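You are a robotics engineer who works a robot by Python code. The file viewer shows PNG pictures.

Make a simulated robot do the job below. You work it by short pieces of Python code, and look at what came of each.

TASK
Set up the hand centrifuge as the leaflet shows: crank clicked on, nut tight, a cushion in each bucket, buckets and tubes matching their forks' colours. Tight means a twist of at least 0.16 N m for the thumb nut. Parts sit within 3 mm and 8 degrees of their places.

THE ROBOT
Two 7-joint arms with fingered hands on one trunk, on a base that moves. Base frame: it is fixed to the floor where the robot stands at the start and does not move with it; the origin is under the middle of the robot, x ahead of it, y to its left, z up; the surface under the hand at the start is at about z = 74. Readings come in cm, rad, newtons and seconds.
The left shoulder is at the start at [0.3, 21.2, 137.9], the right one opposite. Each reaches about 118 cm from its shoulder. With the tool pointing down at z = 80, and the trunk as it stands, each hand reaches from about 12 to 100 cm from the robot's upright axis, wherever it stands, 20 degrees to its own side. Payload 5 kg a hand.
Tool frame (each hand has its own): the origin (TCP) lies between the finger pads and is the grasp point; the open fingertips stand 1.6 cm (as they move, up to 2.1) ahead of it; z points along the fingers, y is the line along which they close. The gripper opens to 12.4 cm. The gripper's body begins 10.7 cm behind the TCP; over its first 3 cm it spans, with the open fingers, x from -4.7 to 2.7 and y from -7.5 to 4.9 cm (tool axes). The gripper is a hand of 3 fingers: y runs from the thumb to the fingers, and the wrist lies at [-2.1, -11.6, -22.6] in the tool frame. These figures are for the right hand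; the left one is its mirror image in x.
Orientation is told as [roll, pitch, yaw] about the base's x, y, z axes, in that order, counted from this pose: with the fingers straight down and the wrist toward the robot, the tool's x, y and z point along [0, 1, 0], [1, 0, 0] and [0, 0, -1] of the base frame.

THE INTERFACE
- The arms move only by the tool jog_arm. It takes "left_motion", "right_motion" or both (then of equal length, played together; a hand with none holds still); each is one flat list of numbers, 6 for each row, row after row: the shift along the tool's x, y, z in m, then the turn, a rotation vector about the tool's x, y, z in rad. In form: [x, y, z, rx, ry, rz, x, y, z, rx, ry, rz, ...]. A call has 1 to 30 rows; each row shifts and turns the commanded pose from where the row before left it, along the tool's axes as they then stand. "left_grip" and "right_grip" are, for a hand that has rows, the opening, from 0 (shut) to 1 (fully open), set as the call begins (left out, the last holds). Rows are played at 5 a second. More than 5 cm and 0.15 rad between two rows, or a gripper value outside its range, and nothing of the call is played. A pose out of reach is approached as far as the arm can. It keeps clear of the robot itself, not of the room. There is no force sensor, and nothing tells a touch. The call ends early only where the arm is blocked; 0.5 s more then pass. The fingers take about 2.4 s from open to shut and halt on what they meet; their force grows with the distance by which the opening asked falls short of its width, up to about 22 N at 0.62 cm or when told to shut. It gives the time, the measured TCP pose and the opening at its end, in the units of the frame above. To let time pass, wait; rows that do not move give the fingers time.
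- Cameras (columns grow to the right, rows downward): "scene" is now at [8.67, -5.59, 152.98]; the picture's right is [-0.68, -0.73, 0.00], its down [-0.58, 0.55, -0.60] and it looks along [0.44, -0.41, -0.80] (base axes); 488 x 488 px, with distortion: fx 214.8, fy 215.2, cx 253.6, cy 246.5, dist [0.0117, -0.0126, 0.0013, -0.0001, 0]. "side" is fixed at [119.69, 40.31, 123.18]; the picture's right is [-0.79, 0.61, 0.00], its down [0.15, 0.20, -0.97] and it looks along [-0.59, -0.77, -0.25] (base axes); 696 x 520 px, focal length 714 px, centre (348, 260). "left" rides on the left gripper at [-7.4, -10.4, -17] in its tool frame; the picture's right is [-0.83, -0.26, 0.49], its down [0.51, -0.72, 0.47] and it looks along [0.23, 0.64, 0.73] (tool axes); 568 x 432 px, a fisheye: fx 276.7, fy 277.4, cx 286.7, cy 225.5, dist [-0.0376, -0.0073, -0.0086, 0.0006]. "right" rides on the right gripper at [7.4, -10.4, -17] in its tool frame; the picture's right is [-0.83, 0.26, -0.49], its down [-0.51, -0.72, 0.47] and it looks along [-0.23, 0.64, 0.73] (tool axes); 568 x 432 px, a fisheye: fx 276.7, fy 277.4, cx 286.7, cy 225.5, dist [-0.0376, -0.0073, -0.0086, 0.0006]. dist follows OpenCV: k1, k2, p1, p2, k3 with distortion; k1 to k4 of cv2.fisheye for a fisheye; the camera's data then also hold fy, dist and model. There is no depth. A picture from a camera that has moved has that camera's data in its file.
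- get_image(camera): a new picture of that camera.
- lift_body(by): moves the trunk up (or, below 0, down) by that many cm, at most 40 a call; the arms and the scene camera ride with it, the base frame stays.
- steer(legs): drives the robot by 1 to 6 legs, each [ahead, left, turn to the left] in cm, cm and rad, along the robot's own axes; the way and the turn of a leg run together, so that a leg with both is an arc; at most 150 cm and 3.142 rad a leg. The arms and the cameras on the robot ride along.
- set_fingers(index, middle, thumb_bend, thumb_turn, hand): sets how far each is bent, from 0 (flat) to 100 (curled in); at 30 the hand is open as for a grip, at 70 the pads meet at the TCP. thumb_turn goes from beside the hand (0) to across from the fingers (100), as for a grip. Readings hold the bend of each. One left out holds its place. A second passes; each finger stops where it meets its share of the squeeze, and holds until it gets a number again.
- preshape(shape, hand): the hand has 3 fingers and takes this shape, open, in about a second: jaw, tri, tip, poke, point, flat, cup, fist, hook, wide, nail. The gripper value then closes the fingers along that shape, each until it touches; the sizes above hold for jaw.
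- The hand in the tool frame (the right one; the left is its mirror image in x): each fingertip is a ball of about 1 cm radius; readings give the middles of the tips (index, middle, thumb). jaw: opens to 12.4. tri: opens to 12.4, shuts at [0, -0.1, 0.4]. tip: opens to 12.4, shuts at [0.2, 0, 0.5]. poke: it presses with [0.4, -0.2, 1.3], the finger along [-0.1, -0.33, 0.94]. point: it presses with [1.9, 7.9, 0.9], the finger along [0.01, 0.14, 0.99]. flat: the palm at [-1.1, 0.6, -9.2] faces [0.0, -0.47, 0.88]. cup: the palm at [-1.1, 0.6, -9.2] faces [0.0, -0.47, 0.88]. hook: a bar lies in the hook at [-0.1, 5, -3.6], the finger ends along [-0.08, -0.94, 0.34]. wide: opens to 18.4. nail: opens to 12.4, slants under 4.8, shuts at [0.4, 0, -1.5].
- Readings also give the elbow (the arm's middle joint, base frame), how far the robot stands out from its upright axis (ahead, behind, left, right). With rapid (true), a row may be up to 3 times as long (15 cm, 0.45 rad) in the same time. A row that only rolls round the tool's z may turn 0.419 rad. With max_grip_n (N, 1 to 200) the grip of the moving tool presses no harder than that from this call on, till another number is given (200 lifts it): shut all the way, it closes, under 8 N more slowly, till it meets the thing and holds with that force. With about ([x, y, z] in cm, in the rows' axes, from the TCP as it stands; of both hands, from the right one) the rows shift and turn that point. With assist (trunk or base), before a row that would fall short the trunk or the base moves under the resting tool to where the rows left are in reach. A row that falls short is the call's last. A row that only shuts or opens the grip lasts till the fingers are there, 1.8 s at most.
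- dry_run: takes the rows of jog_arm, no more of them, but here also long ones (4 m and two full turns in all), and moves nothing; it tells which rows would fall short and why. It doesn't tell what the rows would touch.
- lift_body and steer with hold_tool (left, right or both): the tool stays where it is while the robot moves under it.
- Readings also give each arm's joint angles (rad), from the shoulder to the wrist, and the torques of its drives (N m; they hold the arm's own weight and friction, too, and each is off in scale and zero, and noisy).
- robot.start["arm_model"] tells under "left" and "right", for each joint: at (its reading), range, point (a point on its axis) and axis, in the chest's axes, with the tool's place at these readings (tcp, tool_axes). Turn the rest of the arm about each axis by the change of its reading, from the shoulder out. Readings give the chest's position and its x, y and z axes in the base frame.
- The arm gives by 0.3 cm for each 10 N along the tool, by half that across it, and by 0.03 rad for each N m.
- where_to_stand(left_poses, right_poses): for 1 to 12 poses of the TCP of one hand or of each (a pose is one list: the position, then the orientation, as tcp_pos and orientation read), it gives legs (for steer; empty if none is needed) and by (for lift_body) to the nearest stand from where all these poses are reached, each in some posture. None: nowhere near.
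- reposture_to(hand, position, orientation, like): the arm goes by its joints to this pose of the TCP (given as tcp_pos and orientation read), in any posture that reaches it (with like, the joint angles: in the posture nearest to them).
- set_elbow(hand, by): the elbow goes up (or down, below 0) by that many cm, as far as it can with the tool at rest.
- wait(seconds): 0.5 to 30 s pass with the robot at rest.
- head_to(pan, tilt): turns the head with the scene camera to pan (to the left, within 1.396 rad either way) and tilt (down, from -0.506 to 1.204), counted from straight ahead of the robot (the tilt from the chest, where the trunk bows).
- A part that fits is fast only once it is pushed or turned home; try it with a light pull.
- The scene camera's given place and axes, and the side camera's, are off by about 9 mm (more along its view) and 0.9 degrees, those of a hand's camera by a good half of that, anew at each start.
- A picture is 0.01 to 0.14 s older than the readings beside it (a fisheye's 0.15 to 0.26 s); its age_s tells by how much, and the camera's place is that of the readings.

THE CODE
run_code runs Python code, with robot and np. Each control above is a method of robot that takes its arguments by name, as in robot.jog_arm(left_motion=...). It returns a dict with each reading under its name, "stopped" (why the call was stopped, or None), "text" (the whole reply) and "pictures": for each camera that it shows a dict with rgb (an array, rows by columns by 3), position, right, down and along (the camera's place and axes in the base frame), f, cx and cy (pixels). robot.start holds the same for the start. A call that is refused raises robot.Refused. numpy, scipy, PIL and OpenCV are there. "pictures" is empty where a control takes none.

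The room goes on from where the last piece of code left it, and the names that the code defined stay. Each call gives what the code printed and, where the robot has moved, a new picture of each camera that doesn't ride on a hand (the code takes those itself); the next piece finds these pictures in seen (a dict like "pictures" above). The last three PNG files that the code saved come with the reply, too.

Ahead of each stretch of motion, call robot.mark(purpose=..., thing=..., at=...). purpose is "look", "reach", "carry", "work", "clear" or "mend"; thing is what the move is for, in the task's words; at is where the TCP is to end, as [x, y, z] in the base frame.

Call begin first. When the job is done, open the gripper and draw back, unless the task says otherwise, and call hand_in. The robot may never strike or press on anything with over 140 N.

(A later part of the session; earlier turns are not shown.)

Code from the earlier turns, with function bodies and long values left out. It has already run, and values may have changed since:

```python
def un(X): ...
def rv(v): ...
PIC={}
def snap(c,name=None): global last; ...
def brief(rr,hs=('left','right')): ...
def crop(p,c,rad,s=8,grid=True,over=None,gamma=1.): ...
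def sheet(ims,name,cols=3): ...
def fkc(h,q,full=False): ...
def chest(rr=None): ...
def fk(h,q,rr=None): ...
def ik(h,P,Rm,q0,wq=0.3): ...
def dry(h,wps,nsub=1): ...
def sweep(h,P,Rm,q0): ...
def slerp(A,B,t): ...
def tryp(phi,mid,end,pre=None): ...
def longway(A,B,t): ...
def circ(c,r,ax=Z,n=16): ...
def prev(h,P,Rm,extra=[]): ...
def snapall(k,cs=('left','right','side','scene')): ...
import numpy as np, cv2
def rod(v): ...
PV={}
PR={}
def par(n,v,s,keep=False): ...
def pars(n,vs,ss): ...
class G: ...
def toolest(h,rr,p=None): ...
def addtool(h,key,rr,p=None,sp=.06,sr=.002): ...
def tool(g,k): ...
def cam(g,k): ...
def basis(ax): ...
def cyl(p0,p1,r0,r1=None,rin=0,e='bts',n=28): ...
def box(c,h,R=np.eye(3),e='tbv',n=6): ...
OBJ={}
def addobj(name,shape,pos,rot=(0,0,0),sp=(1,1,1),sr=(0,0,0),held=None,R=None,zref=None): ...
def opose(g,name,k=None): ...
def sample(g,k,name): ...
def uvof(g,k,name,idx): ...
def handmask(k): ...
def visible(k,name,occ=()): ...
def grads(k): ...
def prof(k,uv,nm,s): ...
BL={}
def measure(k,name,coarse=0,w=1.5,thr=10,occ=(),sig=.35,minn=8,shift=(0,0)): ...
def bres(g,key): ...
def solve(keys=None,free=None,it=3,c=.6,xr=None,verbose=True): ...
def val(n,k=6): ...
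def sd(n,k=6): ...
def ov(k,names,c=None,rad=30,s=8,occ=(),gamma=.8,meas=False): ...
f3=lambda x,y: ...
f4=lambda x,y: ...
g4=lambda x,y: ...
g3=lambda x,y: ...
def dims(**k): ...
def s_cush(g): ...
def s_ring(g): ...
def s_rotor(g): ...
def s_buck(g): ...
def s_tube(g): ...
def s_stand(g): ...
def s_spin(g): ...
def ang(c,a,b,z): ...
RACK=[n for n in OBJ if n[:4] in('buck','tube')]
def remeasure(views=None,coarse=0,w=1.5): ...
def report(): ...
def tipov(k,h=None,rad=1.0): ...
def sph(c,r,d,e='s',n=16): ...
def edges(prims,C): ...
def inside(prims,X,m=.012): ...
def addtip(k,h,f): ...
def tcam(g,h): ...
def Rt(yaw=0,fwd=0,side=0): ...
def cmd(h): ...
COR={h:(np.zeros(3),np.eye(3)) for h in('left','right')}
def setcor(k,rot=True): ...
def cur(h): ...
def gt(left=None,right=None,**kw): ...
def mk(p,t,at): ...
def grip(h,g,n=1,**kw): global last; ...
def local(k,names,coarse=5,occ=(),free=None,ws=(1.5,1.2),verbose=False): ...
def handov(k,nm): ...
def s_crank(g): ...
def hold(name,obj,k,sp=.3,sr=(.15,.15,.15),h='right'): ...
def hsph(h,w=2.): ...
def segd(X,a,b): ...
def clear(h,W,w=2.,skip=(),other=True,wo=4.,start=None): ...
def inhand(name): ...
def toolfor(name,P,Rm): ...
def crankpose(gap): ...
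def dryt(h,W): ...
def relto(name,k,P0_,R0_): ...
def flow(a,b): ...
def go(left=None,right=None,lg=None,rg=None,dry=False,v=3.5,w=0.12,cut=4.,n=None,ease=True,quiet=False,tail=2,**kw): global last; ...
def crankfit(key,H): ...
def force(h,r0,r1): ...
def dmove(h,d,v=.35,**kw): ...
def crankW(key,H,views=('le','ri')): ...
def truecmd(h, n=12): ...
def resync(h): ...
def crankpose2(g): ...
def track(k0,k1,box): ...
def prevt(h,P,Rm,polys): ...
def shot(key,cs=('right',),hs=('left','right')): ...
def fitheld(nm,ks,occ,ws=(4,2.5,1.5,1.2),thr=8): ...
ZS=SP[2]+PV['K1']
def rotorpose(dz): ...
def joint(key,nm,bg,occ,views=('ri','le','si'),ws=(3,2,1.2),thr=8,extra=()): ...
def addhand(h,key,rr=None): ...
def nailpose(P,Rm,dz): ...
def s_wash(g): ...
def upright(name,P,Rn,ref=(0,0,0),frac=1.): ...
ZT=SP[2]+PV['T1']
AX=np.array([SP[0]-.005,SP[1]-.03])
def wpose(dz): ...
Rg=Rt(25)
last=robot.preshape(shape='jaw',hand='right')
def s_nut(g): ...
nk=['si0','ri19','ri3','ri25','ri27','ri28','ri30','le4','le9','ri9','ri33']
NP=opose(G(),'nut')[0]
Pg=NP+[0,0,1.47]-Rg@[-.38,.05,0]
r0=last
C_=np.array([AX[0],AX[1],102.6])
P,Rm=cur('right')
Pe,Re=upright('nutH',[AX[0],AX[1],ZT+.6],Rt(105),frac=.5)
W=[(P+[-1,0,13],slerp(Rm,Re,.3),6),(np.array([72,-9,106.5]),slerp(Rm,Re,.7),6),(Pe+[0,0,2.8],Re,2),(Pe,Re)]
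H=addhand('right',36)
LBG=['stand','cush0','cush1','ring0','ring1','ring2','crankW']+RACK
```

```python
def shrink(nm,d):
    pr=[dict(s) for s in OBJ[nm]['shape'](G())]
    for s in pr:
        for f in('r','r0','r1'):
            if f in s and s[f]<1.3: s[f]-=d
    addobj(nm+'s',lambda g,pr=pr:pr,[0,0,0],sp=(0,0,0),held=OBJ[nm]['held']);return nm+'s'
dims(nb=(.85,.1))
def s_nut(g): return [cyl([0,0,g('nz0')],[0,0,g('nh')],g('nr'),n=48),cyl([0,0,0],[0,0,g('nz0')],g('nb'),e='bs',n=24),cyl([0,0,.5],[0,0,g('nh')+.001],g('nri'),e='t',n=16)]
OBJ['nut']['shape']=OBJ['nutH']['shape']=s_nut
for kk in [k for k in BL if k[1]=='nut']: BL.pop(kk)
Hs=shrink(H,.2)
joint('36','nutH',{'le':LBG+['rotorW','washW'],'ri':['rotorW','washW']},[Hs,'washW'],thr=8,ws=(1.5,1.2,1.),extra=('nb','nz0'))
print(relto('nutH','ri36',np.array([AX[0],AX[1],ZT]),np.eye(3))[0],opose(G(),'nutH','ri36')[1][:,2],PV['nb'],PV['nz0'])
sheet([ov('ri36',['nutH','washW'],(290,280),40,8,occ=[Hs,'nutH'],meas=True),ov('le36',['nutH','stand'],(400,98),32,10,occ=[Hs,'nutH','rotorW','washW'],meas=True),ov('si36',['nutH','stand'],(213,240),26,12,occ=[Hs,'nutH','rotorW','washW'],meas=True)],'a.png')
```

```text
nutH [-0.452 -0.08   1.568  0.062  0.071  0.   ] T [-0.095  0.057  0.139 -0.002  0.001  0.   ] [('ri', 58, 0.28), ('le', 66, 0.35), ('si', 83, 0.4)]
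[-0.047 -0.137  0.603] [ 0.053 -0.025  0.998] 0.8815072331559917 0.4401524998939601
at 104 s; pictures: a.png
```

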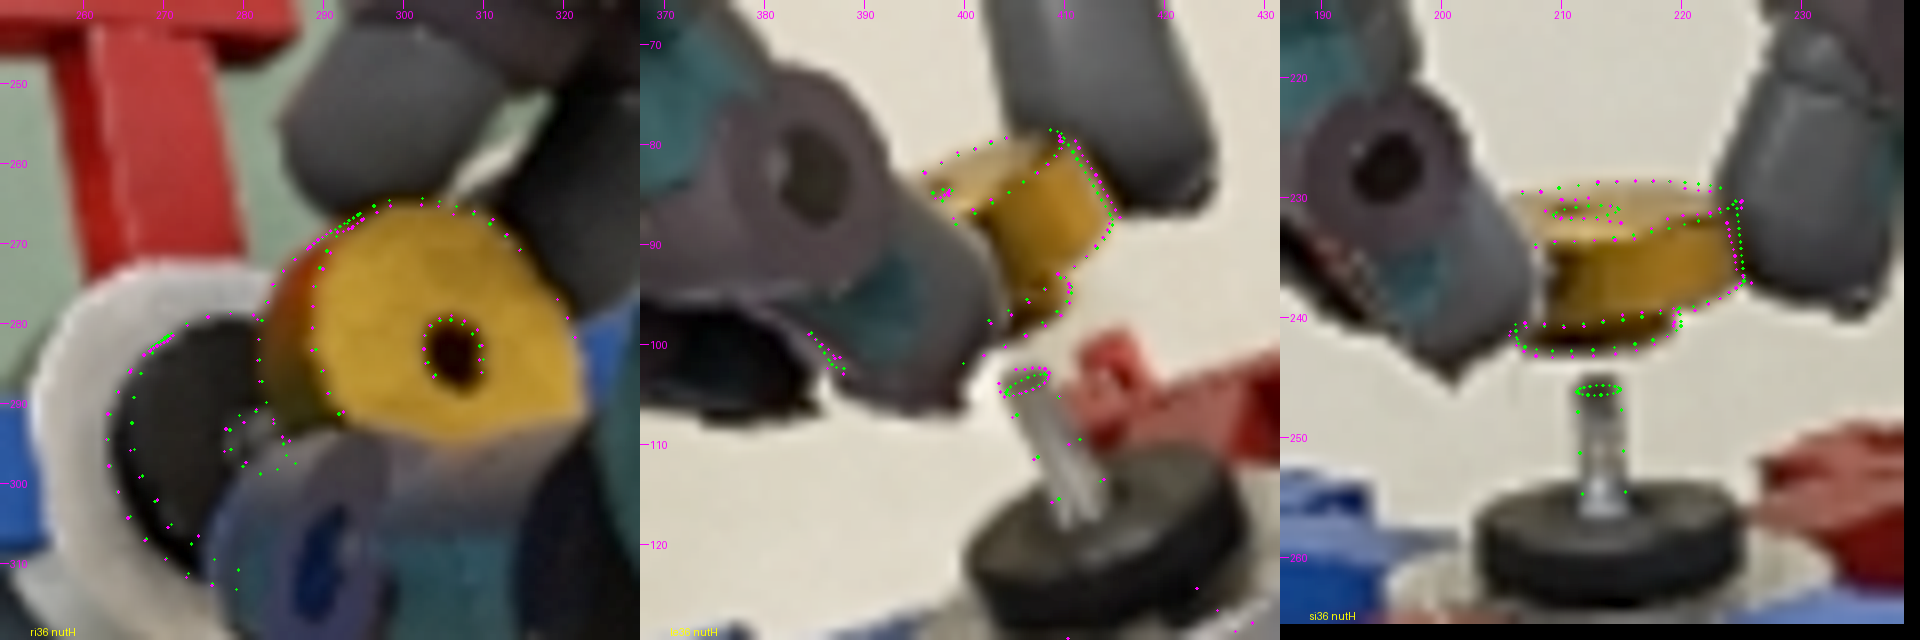

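```python
setcor('ri36');r0=last;Rn=cur('right')[1]
def npose(dz,yaw=0): return upright('nutH',[AX[0],AX[1],ZT+dz],rod([0,0,np.radians(yaw)])@Rn)
gt(right=[npose(.45),npose(-.45)],v=.25,w=.04,cut=0,ease=False,tail=1);force('right',r0,last)
def nutfit(key,views=('ri','le','si')):
    key=str(key);shot(key,('right','left','side'));H=shrink(addhand('right',key),.2)
    joint(key,'nutH',{'le':LBG+['rotorW'],'ri':['rotorW']},[H,'washW'],thr=8,ws=(2.5,1.5,1.2),views=views)
    print('nut',relto('nutH','ri'+key,np.array([AX[0],AX[1],ZT]),np.eye(3))[0],opose(G(),'nutH','ri'+key)[1][:,2],'lag',tool(G(),'ri'+key)[0]-cur('right')[0])
    sheet([ov('ri'+key,['nutH'],(295,280),40,7,occ=[H,'nutH']),ov('le'+key,['nutH'],(408,108),35,8,occ=[H,'nutH','rotorW','washW']),ov('si'+key,['nutH'],(213,248),28,10,occ=[H,'nutH','rotorW','washW'])],'a.png')
nutfit(37)
```

```text
cor right [-0.001 -0.158  0.042] [0.005 0.003 0.   ]
t=105.0 stopped=None
 right un=[ 88.58 -10.96 101.79] err=[ 0.08 -0.2  -0.06] rerr=[ 0.003 -0.004  0.006] w=2.51 bend=[65.0, 63.0, 61.0, 100.0] q=[ 1.03  0.49 -1.03  1.84  1.47 -1.29 -0.75] elb=[ 39.   7. 112.] 
F by hand [ 0.   0.1 -0.5] dtau [-0.61  0.65 -0.25  0.25  0.02  0.09 -0.07]
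nutH [-0.464 -0.073  1.607  0.063  0.088  0.   ] T [ 0.007  0.034  0.197 -0.003 -0.001  0.   ] [('ri', 55, 0.4), ('le', 64, 0.6), ('si', 83, 0.57)]
nut [ 0.086  0.    -0.432] [-0.001 -0.009  1.   ] lag [0.059 0.021 0.051]
at 105 s; pictures: scene, side, a.png
```

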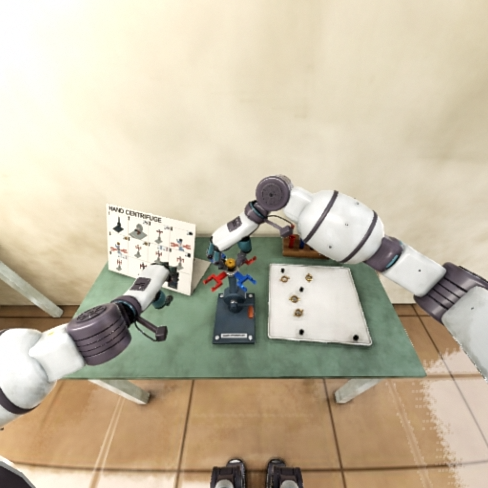

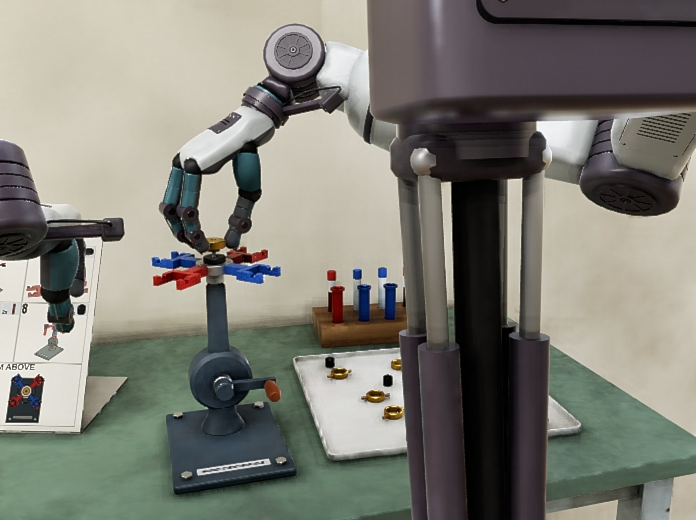

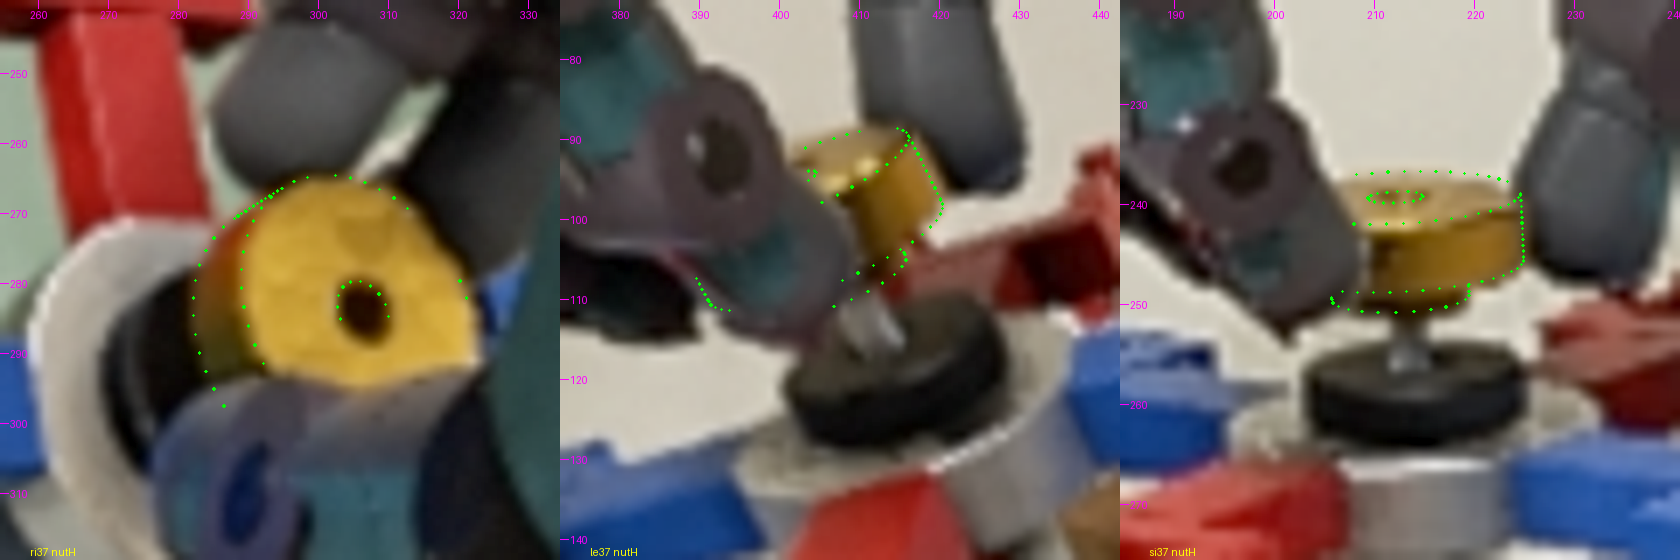

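```python
def Fz(h,r0,r1):
    P,Rm,pts,ax=fk(h,r1[h+'_joint angles'],r1);J=np.array([np.cross(a,(P-p)/100) for a,p in zip(ax,pts)]);dt=np.array(r1[h+'_joint torques'])-r0[h+'_joint torques']
    W=np.array([1,1,1,1,3,3,3.]);return un(np.linalg.lstsq(J*W[:,None],dt*W,rcond=None)[0])
setcor('ri37');r0=last;mk('work','thumb nut',npose(-1.4)[0])
for dz in(-.75,-1.0,-1.25,-1.5):
    gt(right=[npose(dz)],n=1,tail=1,quiet=True);F=Fz('right',r0,last);print(dz,F.round(1),(toolest('right',last)[0]-cmd('right')[0]).round(2))
    if F[2]<-3: break
nutfit(38)
```

```text
cor right [ 0.058 -0.137  0.093] [-0.001 -0.004  0.006]
-0.75 [-0.7 -0.1 -0.2] [ 0.02 -0.17 -0.03]
-1.0 [ 0.2  1.  -5.1] [ 0.12 -0.16  0.28]
nutH [-0.439 -0.098  1.495  0.097  0.086  0.   ] T [-0.001 -0.038 -0.076 -0.001  0.001  0.001] [('ri', 61, 0.32), ('le', 62, 0.39), ('si', 74, 0.25)]
nut [-0.008 -0.022 -0.799] [0.034 0.01  0.999] lag [ 0.035 -0.048  0.093]
at 106 s; pictures: scene, side, a.png
```

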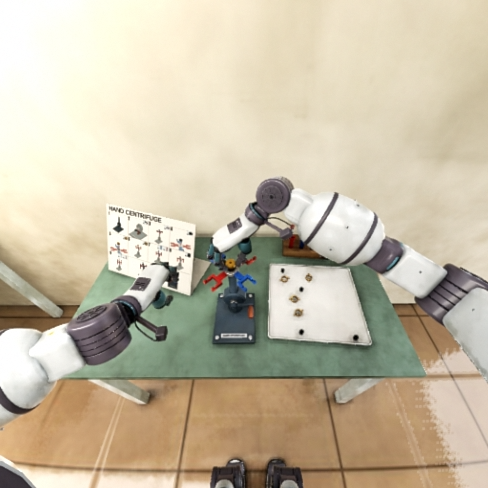

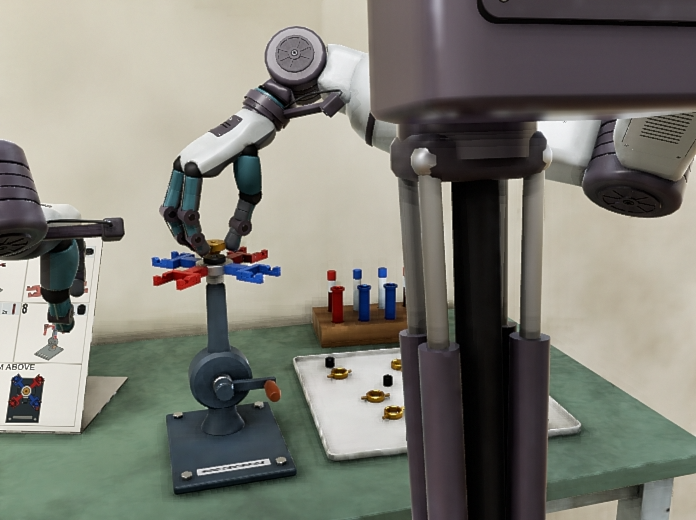

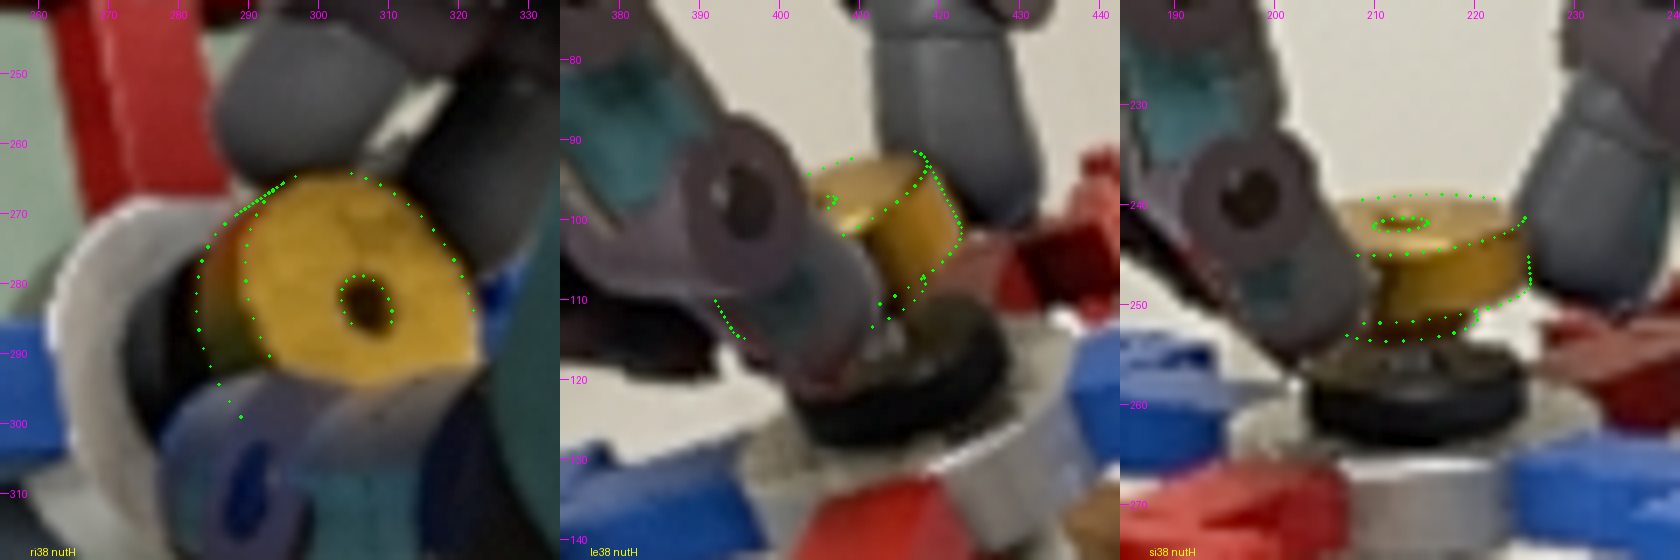

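```python
def yawof(Rm): y=Rm[:,1];return (np.degrees(np.arctan2(y[1],y[0]))+90+90)%360-90
def turn(deg,dz=0,w=.14,Rend=None,**kw):
    P,Rm=cur('right');C_=np.array([AX[0],AX[1],P[2]]);m=max(2,int(abs(deg)/6));W=[]
    for t in np.linspace(0,1,m+1)[1:]:
        Q=rod([0,0,np.radians(deg)*t]);W.append((C_+Q@(P-C_)+[0,0,dz*t],Q@Rm,0))
    return gt(right=W,w=w,v=2,**kw)
print(yawof(cur('right')[1]))
TQ=[]
turn(-75,dz=0,tail=1);TQ.append(last);nutfit(39)
```

```text
105.14058534578234
t=108.6 stopped=None
 right un=[ 89.02 -11.08 101.58] err=[-0.08 -0.07  0.3 ] rerr=[ 0.006 -0.006  0.005] w=2.16 bend=[64.0, 63.0, 62.0, 100.0] q=[ 0.85  0.4  -1.02  2.13  0.4  -1.57  0.67] elb=[ 44.  11. 105.] 
nutH [-0.556  0.022  1.671  0.043  0.065  0.   ] T [0.059 0.055 0.003 0.005 0.007 0.015] [('ri', 55, 0.41), ('le', 71, 0.31), ('si', 62, 0.32)]
nut [-0.031 -0.094 -0.795] [0.015 0.017 1.   ] lag [0.006 0.029 0.258]
at 109 s; pictures: scene, side, a.png
```

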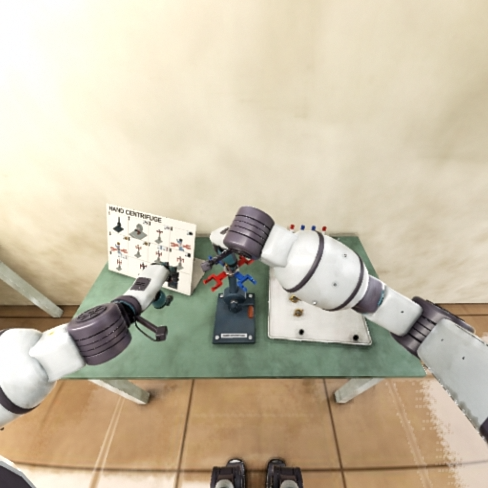

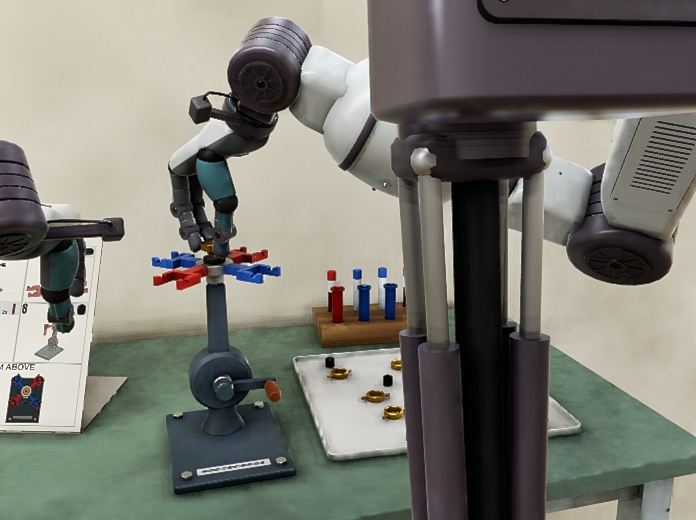

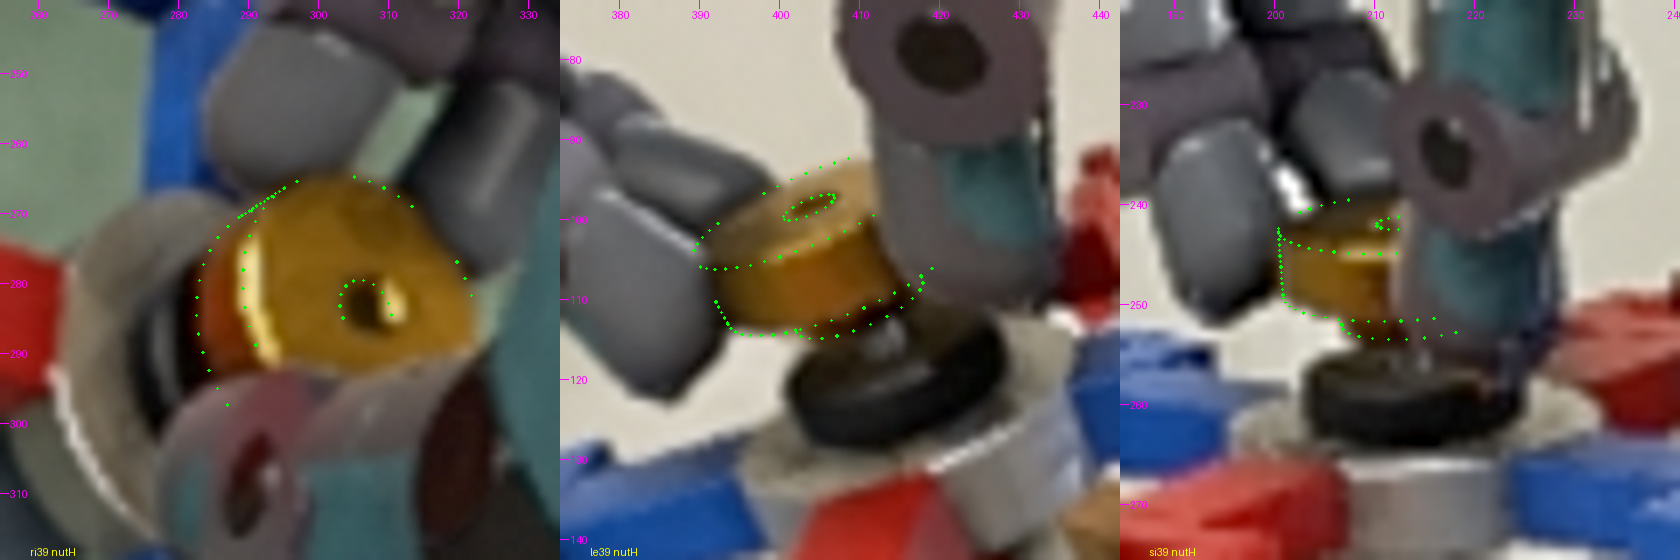

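```python
turn(-80,dz=0,tail=2);TQ.append(last);nutfit(40)
```

```text
t=111.9 stopped=None
 right un=[ 89.11 -12.08 101.39] err=[ 0.12 -0.32  0.11] rerr=[-0.003  0.001 -0.002] w=2.13 bend=[67.0, 63.0, 62.0, 100.0] q=[ 1.58  0.16 -1.78  1.81  1.07 -2.02  2.49] elb=[ 55.  -5. 132.] 
nutH [-0.642 -0.149  1.478  0.056  0.095  0.   ] T [ 0.052  0.006  0.023  0.004 -0.004  0.007] [('ri', 49, 0.37), ('le', 82, 0.31), ('si', 100, 0.3)]
nut [ 0.034  0.039 -0.825] [0.004 0.008 1.   ] lag [ 0.08  -0.144  0.035]
at 112 s; pictures: scene, side, a.png
```

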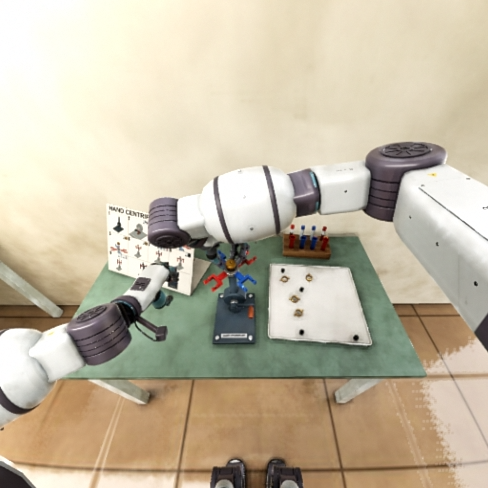

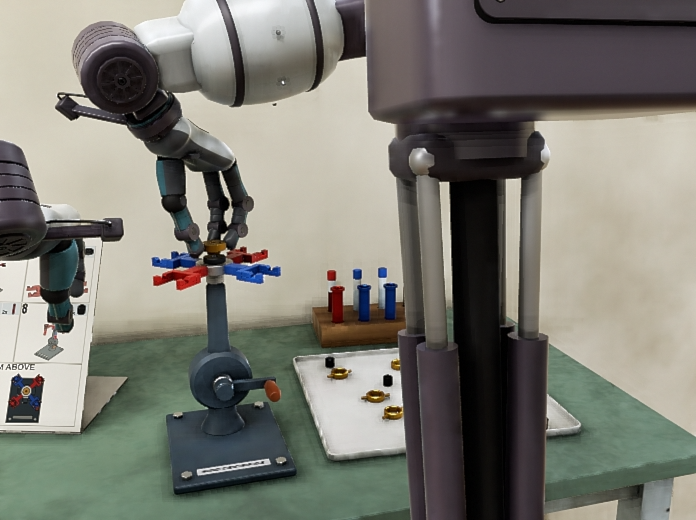

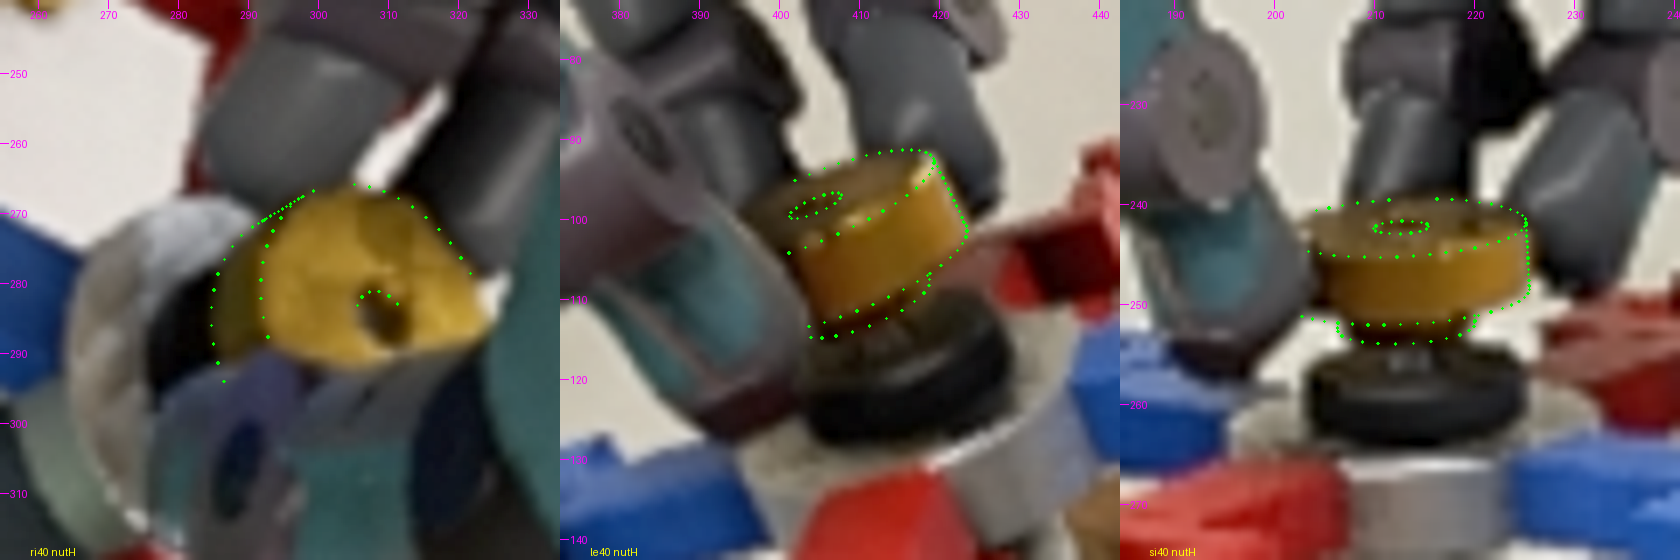

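```python
def Rz_(y): return Rt(y)
def gpose(yaw,znut,off=(-.38,0.0,1.5)):
    Rm=Rt(yaw);return np.array([AX[0],AX[1],znut])-Rm@np.array(off),Rm
COR['right']=(np.array([.05,-.12,.0]),np.eye(3))
ZN=ZT-.82
def arc(y0,y1,z0,z1,**k): return [gpose(y,z,**k)+(0,) for y,z in zip(np.linspace(y0,y1,int(abs(y1-y0)/6)+2)[1:],np.linspace(z0,z1,int(abs(y1-y0)/6)+2)[1:])]
P,Rm=cur('right')
gt(right=[(P+[0,0,.2],Rm)],rg=.35,n=2,tail=0,max_grip_n=200);print(last['right_fingertips'])
dryt('right',[gpose(y,ZN)[:2] for y in range(-30,241,15)]);print(list(enumerate(range(-30,241,15),1)))
```

```text
t=112.8 stopped=None
 right un=[ 88.91 -11.99 101.62] err=[-0.07 -0.23  0.14] rerr=[-0.003  0.005  0.001] w=2.41 bend=[65.0, 61.0, 61.0, 100.0] q=[ 1.63  0.14 -1.82  1.81  1.12 -1.97  2.51] elb=[ 56.  -5. 134.] 
[[0.9, 1.88, 0.42], [-1.57, 2.36, 0.55], [0.18, -2.57, 0.37]]
every row is in reach
right fingertips at the last pose, as now bent (base frame): [[75.9, -41.7, 101.2], [77.7, -39.9, 101.1], [79.9, -45.4, 101.2]]
[(1, -30), (2, -15), (3, 0), (4, 15), (5, 30), (6, 45), (7, 60), (8, 75), (9, 90), (10, 105), (11, 120), (12, 135), (13, 150), (14, 165), (15, 180), (16, 195), (17, 210), (18, 225), (19, 240)]
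at 113 s; pictures: scene, side
```

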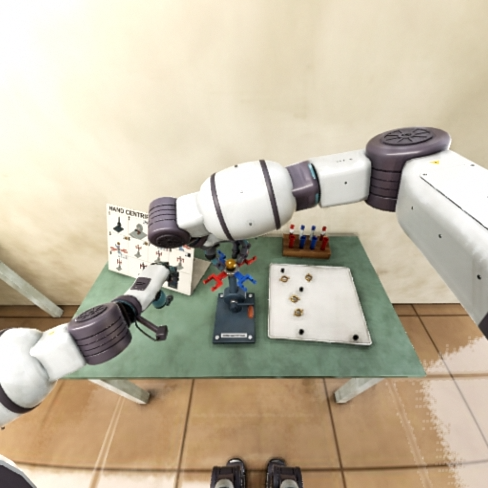

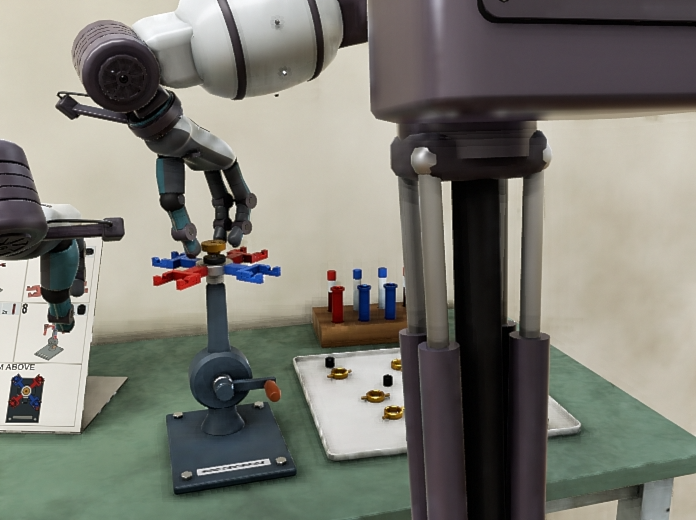

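```python
snap('side','si41');snap('left','le41');addtool('left','41',last,PIC['le41'])
gt(right=[gpose(-45,ZN+.1)+(0,)]+arc(-45,230,ZN+.1,ZN),w=.27,rapid=True,tail=1);print(last['right_fingertips'])
shot(42,('right','left','side'));H=shrink(addhand('right',42),.1)
addobj('nutW',s_nut,[AX[0],AX[1],ZN],sp=(.1,.1,1),sr=(.03,.03,0))
for kk in [k for k in BL if k[1]=='nutH']: BL.pop(kk)
local('le42',LBG+['rotorW'],coarse=2,occ=[H,'crankW']);local('ri42',['rotorW'],coarse=2,occ=[H,'nutW'])
fitheld('nutW',['si42','le42','ri42'],[H,'washW'],ws=(1.5,1.2));print(PV['nutW.2']-ZT)
P,Rm=tool(G(),'ri42');print(Rm.T@(opose(G(),'nutW')[0]-P))
sheet([ov('ri42',['nutW'],(295,280),40,7,occ=[H]),ov('le42',['nutW'],(408,108),35,8,occ=[H,'washW']),ov('si42',['nutW'],(213,248),28,10,occ=[H,'washW']),crop(PIC['si41'],(213,248),28,10)],'a.png',2)
```

```text
t=118.3 stopped=None
 right un=[ 88.28 -11.65 101.55] err=[-0.08 -0.02  0.06] rerr=[ 0.002 -0.002  0.006] w=4.51 bend=[56.0, 56.0, 55.0, 100.0] q=[ 1.71  0.09 -1.9   1.47  1.92 -1.83 -2.67] elb=[ 58.  -5. 137.] 
[[0.84, 3.08, 0.49], [-1.6, 3.11, 0.53], [-0.09, -3.24, 0.29]]
nutW [ 88.664 -11.466  99.991  -0.032  -0.003   0.   ] [0.012 0.011 0.007 0.005 0.008 0.   ] [('si42', 95, np.float64(0.23)), ('le42', 126, np.float64(0.29)), ('ri42', 77, np.float64(0.33))]
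-0.8170194995828552
[-0.275 -0.093  1.53 ]
at 118 s; pictures: scene, side, a.png
```

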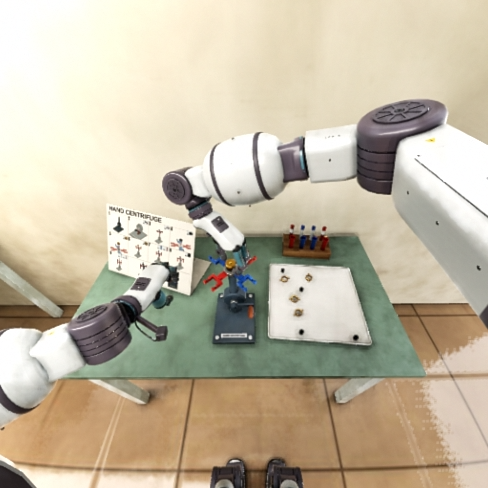

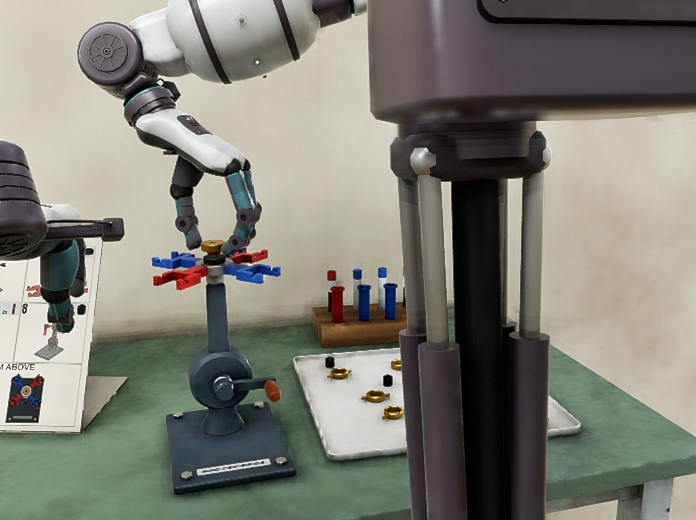

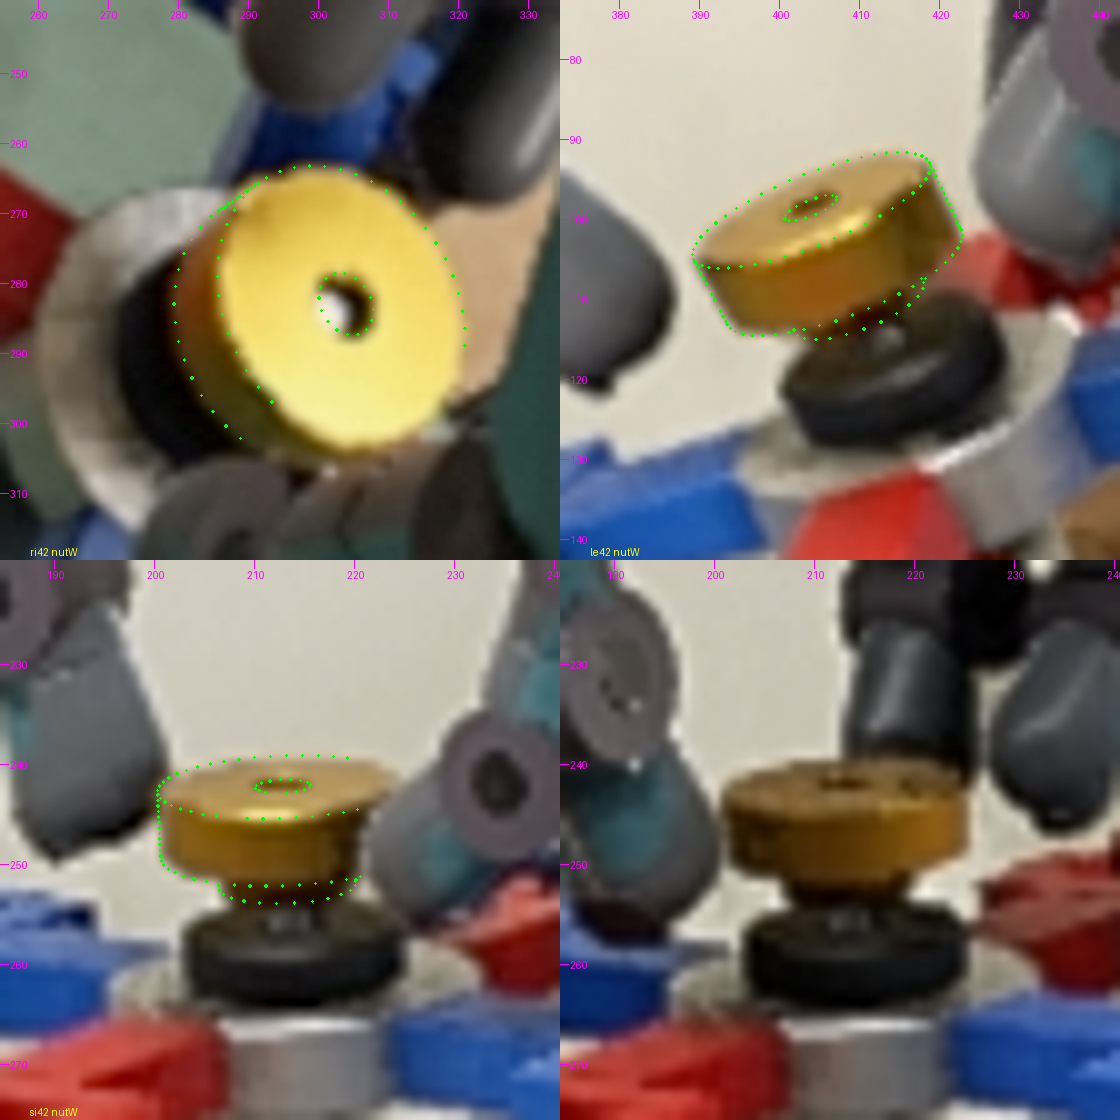

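```python
def close(f,h='right',n=2,quiet=False):
    global last
    last=robot.jog_arm(**{h+'_motion':[0.]*6*n,h+'_grip':0.},max_grip_n=f)
    if not quiet: brief(last,(h,));print(last[h+'_fingertips'])
def opn(g,h='right',n=1,quiet=False):
    global last
    last=robot.jog_arm(**{h+'_motion':[0.]*6*n,h+'_grip':float(g)},max_grip_n=200)
    if not quiet: brief(last,(h,));print(last[h+'_fingertips'])
def nutz(key,views=('si','le')):
    key=str(key);shot(key,('left','side','right'));H=shrink(addhand('right',key),.1)
    local('le'+key,LBG+['rotorW'],coarse=2,occ=[H,'crankW'])
    for i in(0,1,3,4): PR['nutW.%d'%i]=(PV['nutW.%d'%i],0)
    z0=PV['nutW.2'];out=[]
    for c in views:
        PV['nutW.2']=z0
        for kk in [k for k in BL if k[1]=='nutW']: BL.pop(kk)
        for w in(2,1.5,1.2):
            measure(c+key,'nutW',w=w,occ=[H,'washW'],thr=8)
            if (c+key,'nutW') in BL: solve([(c+key,'nutW')],lambda n:n=='nutW.2',verbose=False)
        out.append(PV['nutW.2'])
    PV['nutW.2']=np.mean(out);print('nut z',np.round(np.array(out)-ZT,3))
    return [ov('le'+key,['nutW'],(408,110),28,8,occ=[H,'washW']),ov('si'+key,['nutW'],(213,250),22,10,occ=[H,'washW'])]
close(10)
gt(right=arc(230,-10,ZN-.05,ZN-.18),w=.145,tail=1);TQ.append(last)
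ims=nutz(43);sheet(ims+[crop(PIC['ri43'],(295,280),37,6)],'a.png')
```

```text
t=120.0 stopped=None
 right un=[ 88.28 -11.66 101.56] err=[-0.07 -0.04  0.07] rerr=[-0.001 -0.002  0.004] w=2.50 bend=[64.0, 63.0, 61.0, 100.0] q=[ 1.71  0.09 -1.9   1.47  1.92 -1.83 -2.67] elb=[ 58.  -5. 137.] 
[[0.94, 2.04, 0.51], [-1.6, 1.96, 0.51], [0.04, -2.37, 0.35]]
t=127.1 stopped=None
 right un=[ 89.03 -11.41 101.49] err=[ 0.06 -0.    0.18] rerr=[ 0.001 -0.004  0.009] w=2.35 bend=[65.0, 63.0, 62.0, 100.0] q=[ 1.63  0.36 -1.83  2.07  0.78 -1.58  1.97] elb=[ 46.  -3. 134.] 
nut z [-0.739 -0.825]
at 127 s; pictures: scene, side, a.png
```

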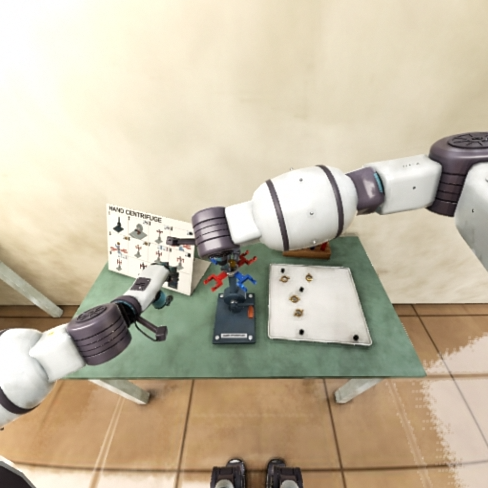

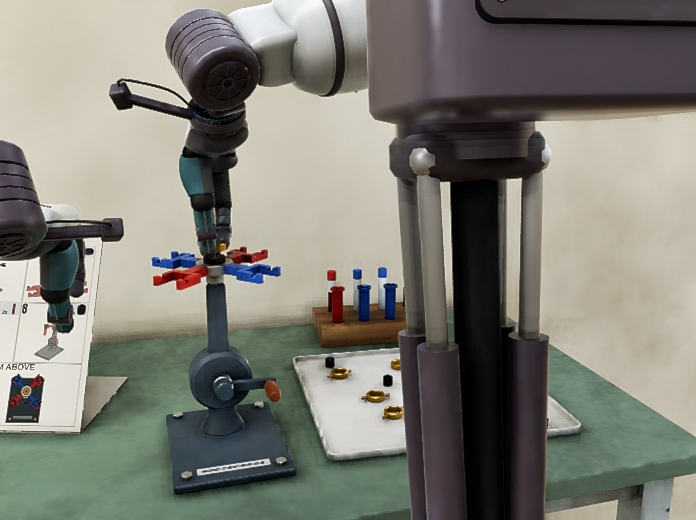

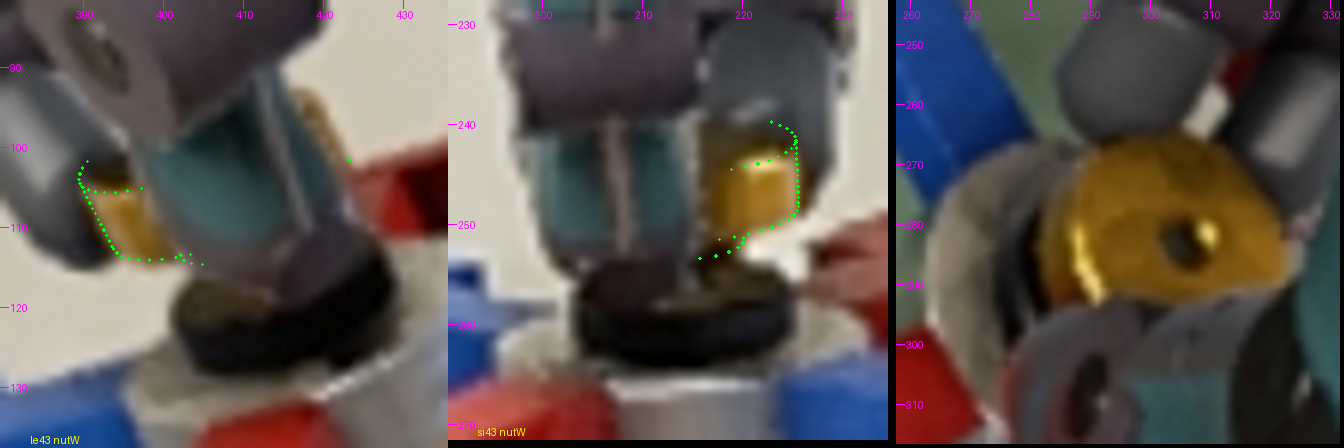

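```python
r1=last
gt(right=[gpose(-10,ZN+.22)],n=2,tail=1,ease=False);force('right',r1,last);print(toolest('right',last)[0]-toolest('right',r1)[0])
ims2=nutz(44);sheet(ims+ims2,'a.png',2)
```

```text
t=128.2 stopped=None
 right un=[ 89.14 -11.48 101.51] err=[ 0.16 -0.08 -0.2 ] rerr=[0.    0.001 0.006] w=2.36 bend=[64.0, 63.0, 62.0, 100.0] q=[ 1.64  0.36 -1.84  2.07  0.78 -1.58  1.97] elb=[ 46.  -3. 135.] 
F by hand [-1.   0.6  7. ] dtau [ 3.12  0.48  3.95 -0.26 -0.42 -0.4  -0.04]
[ 0.029 -0.065  0.087]
nut z [-0.73  -0.855]
at 128 s; pictures: scene, side, a.png
```

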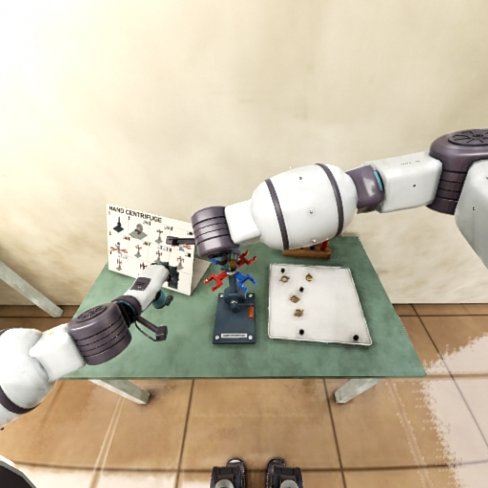

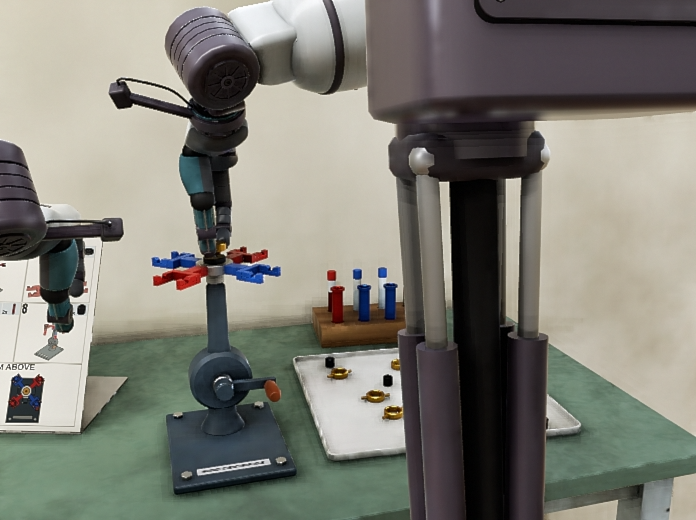

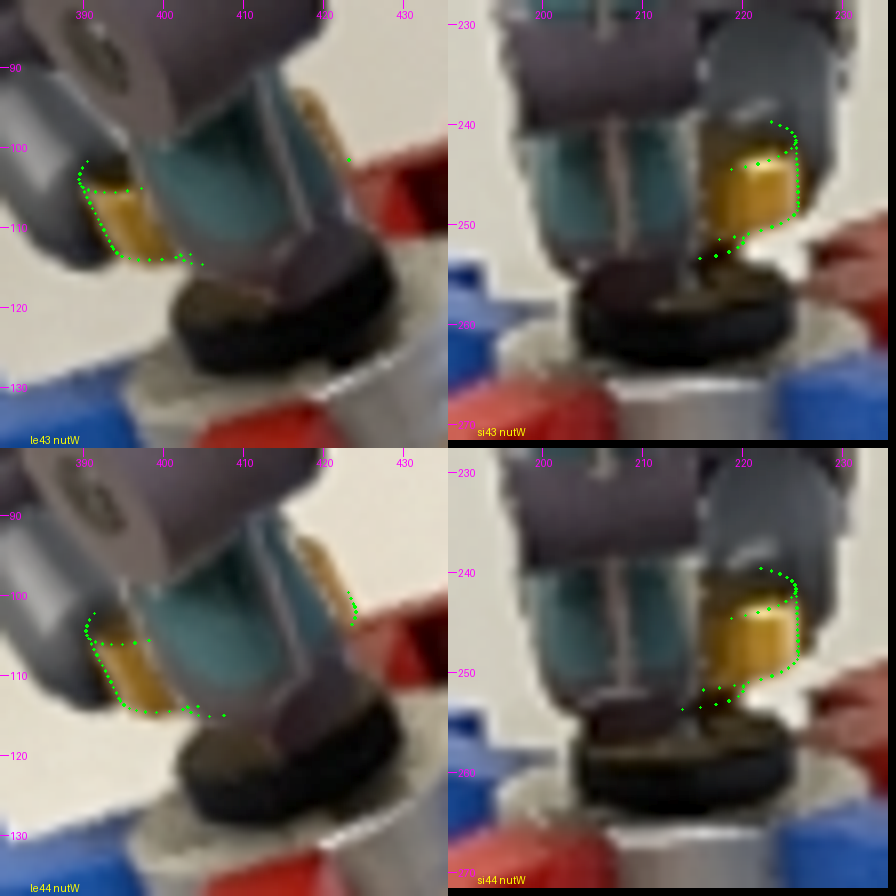

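```python
def back(y0,y1,z):
    gt(right=[gpose(y0,z)],rg=.33,n=1,tail=0,max_grip_n=200,quiet=True)
    if last['right_gripper_width']<3.7: opn(.33,quiet=True)
    print('open',last['right_gripper_width'],last['clock'])
    gt(right=arc(y0,y1,z,z),w=.3,rapid=True,tail=1,quiet=True)
back(-10,230,ZN-.03);brief(last,('right',))
ims=nutz(45);sheet(ims+[crop(PIC['ri45'],(300,283),22,10),crop(PIC['le42'],(408,110),28,8),crop(PIC['si42'],(213,250),22,10),crop(PIC['ri42'],(300,283),22,10)],'a.png')
```

```text
open 4.09 129.6
t=133.7 stopped=None
 right un=[ 88.35 -11.82 101.48] err=[-0.   -0.19  0.02] rerr=[ 0.01  -0.001  0.003] w=4.13 bend=[57.0, 57.0, 57.0, 100.0] q=[ 1.68  0.1  -1.86  1.46  1.9  -1.86 -2.66] elb=[ 58.  -5. 136.] 
nut z [-0.875 -0.882]
at 134 s; pictures: scene, side, a.png
```

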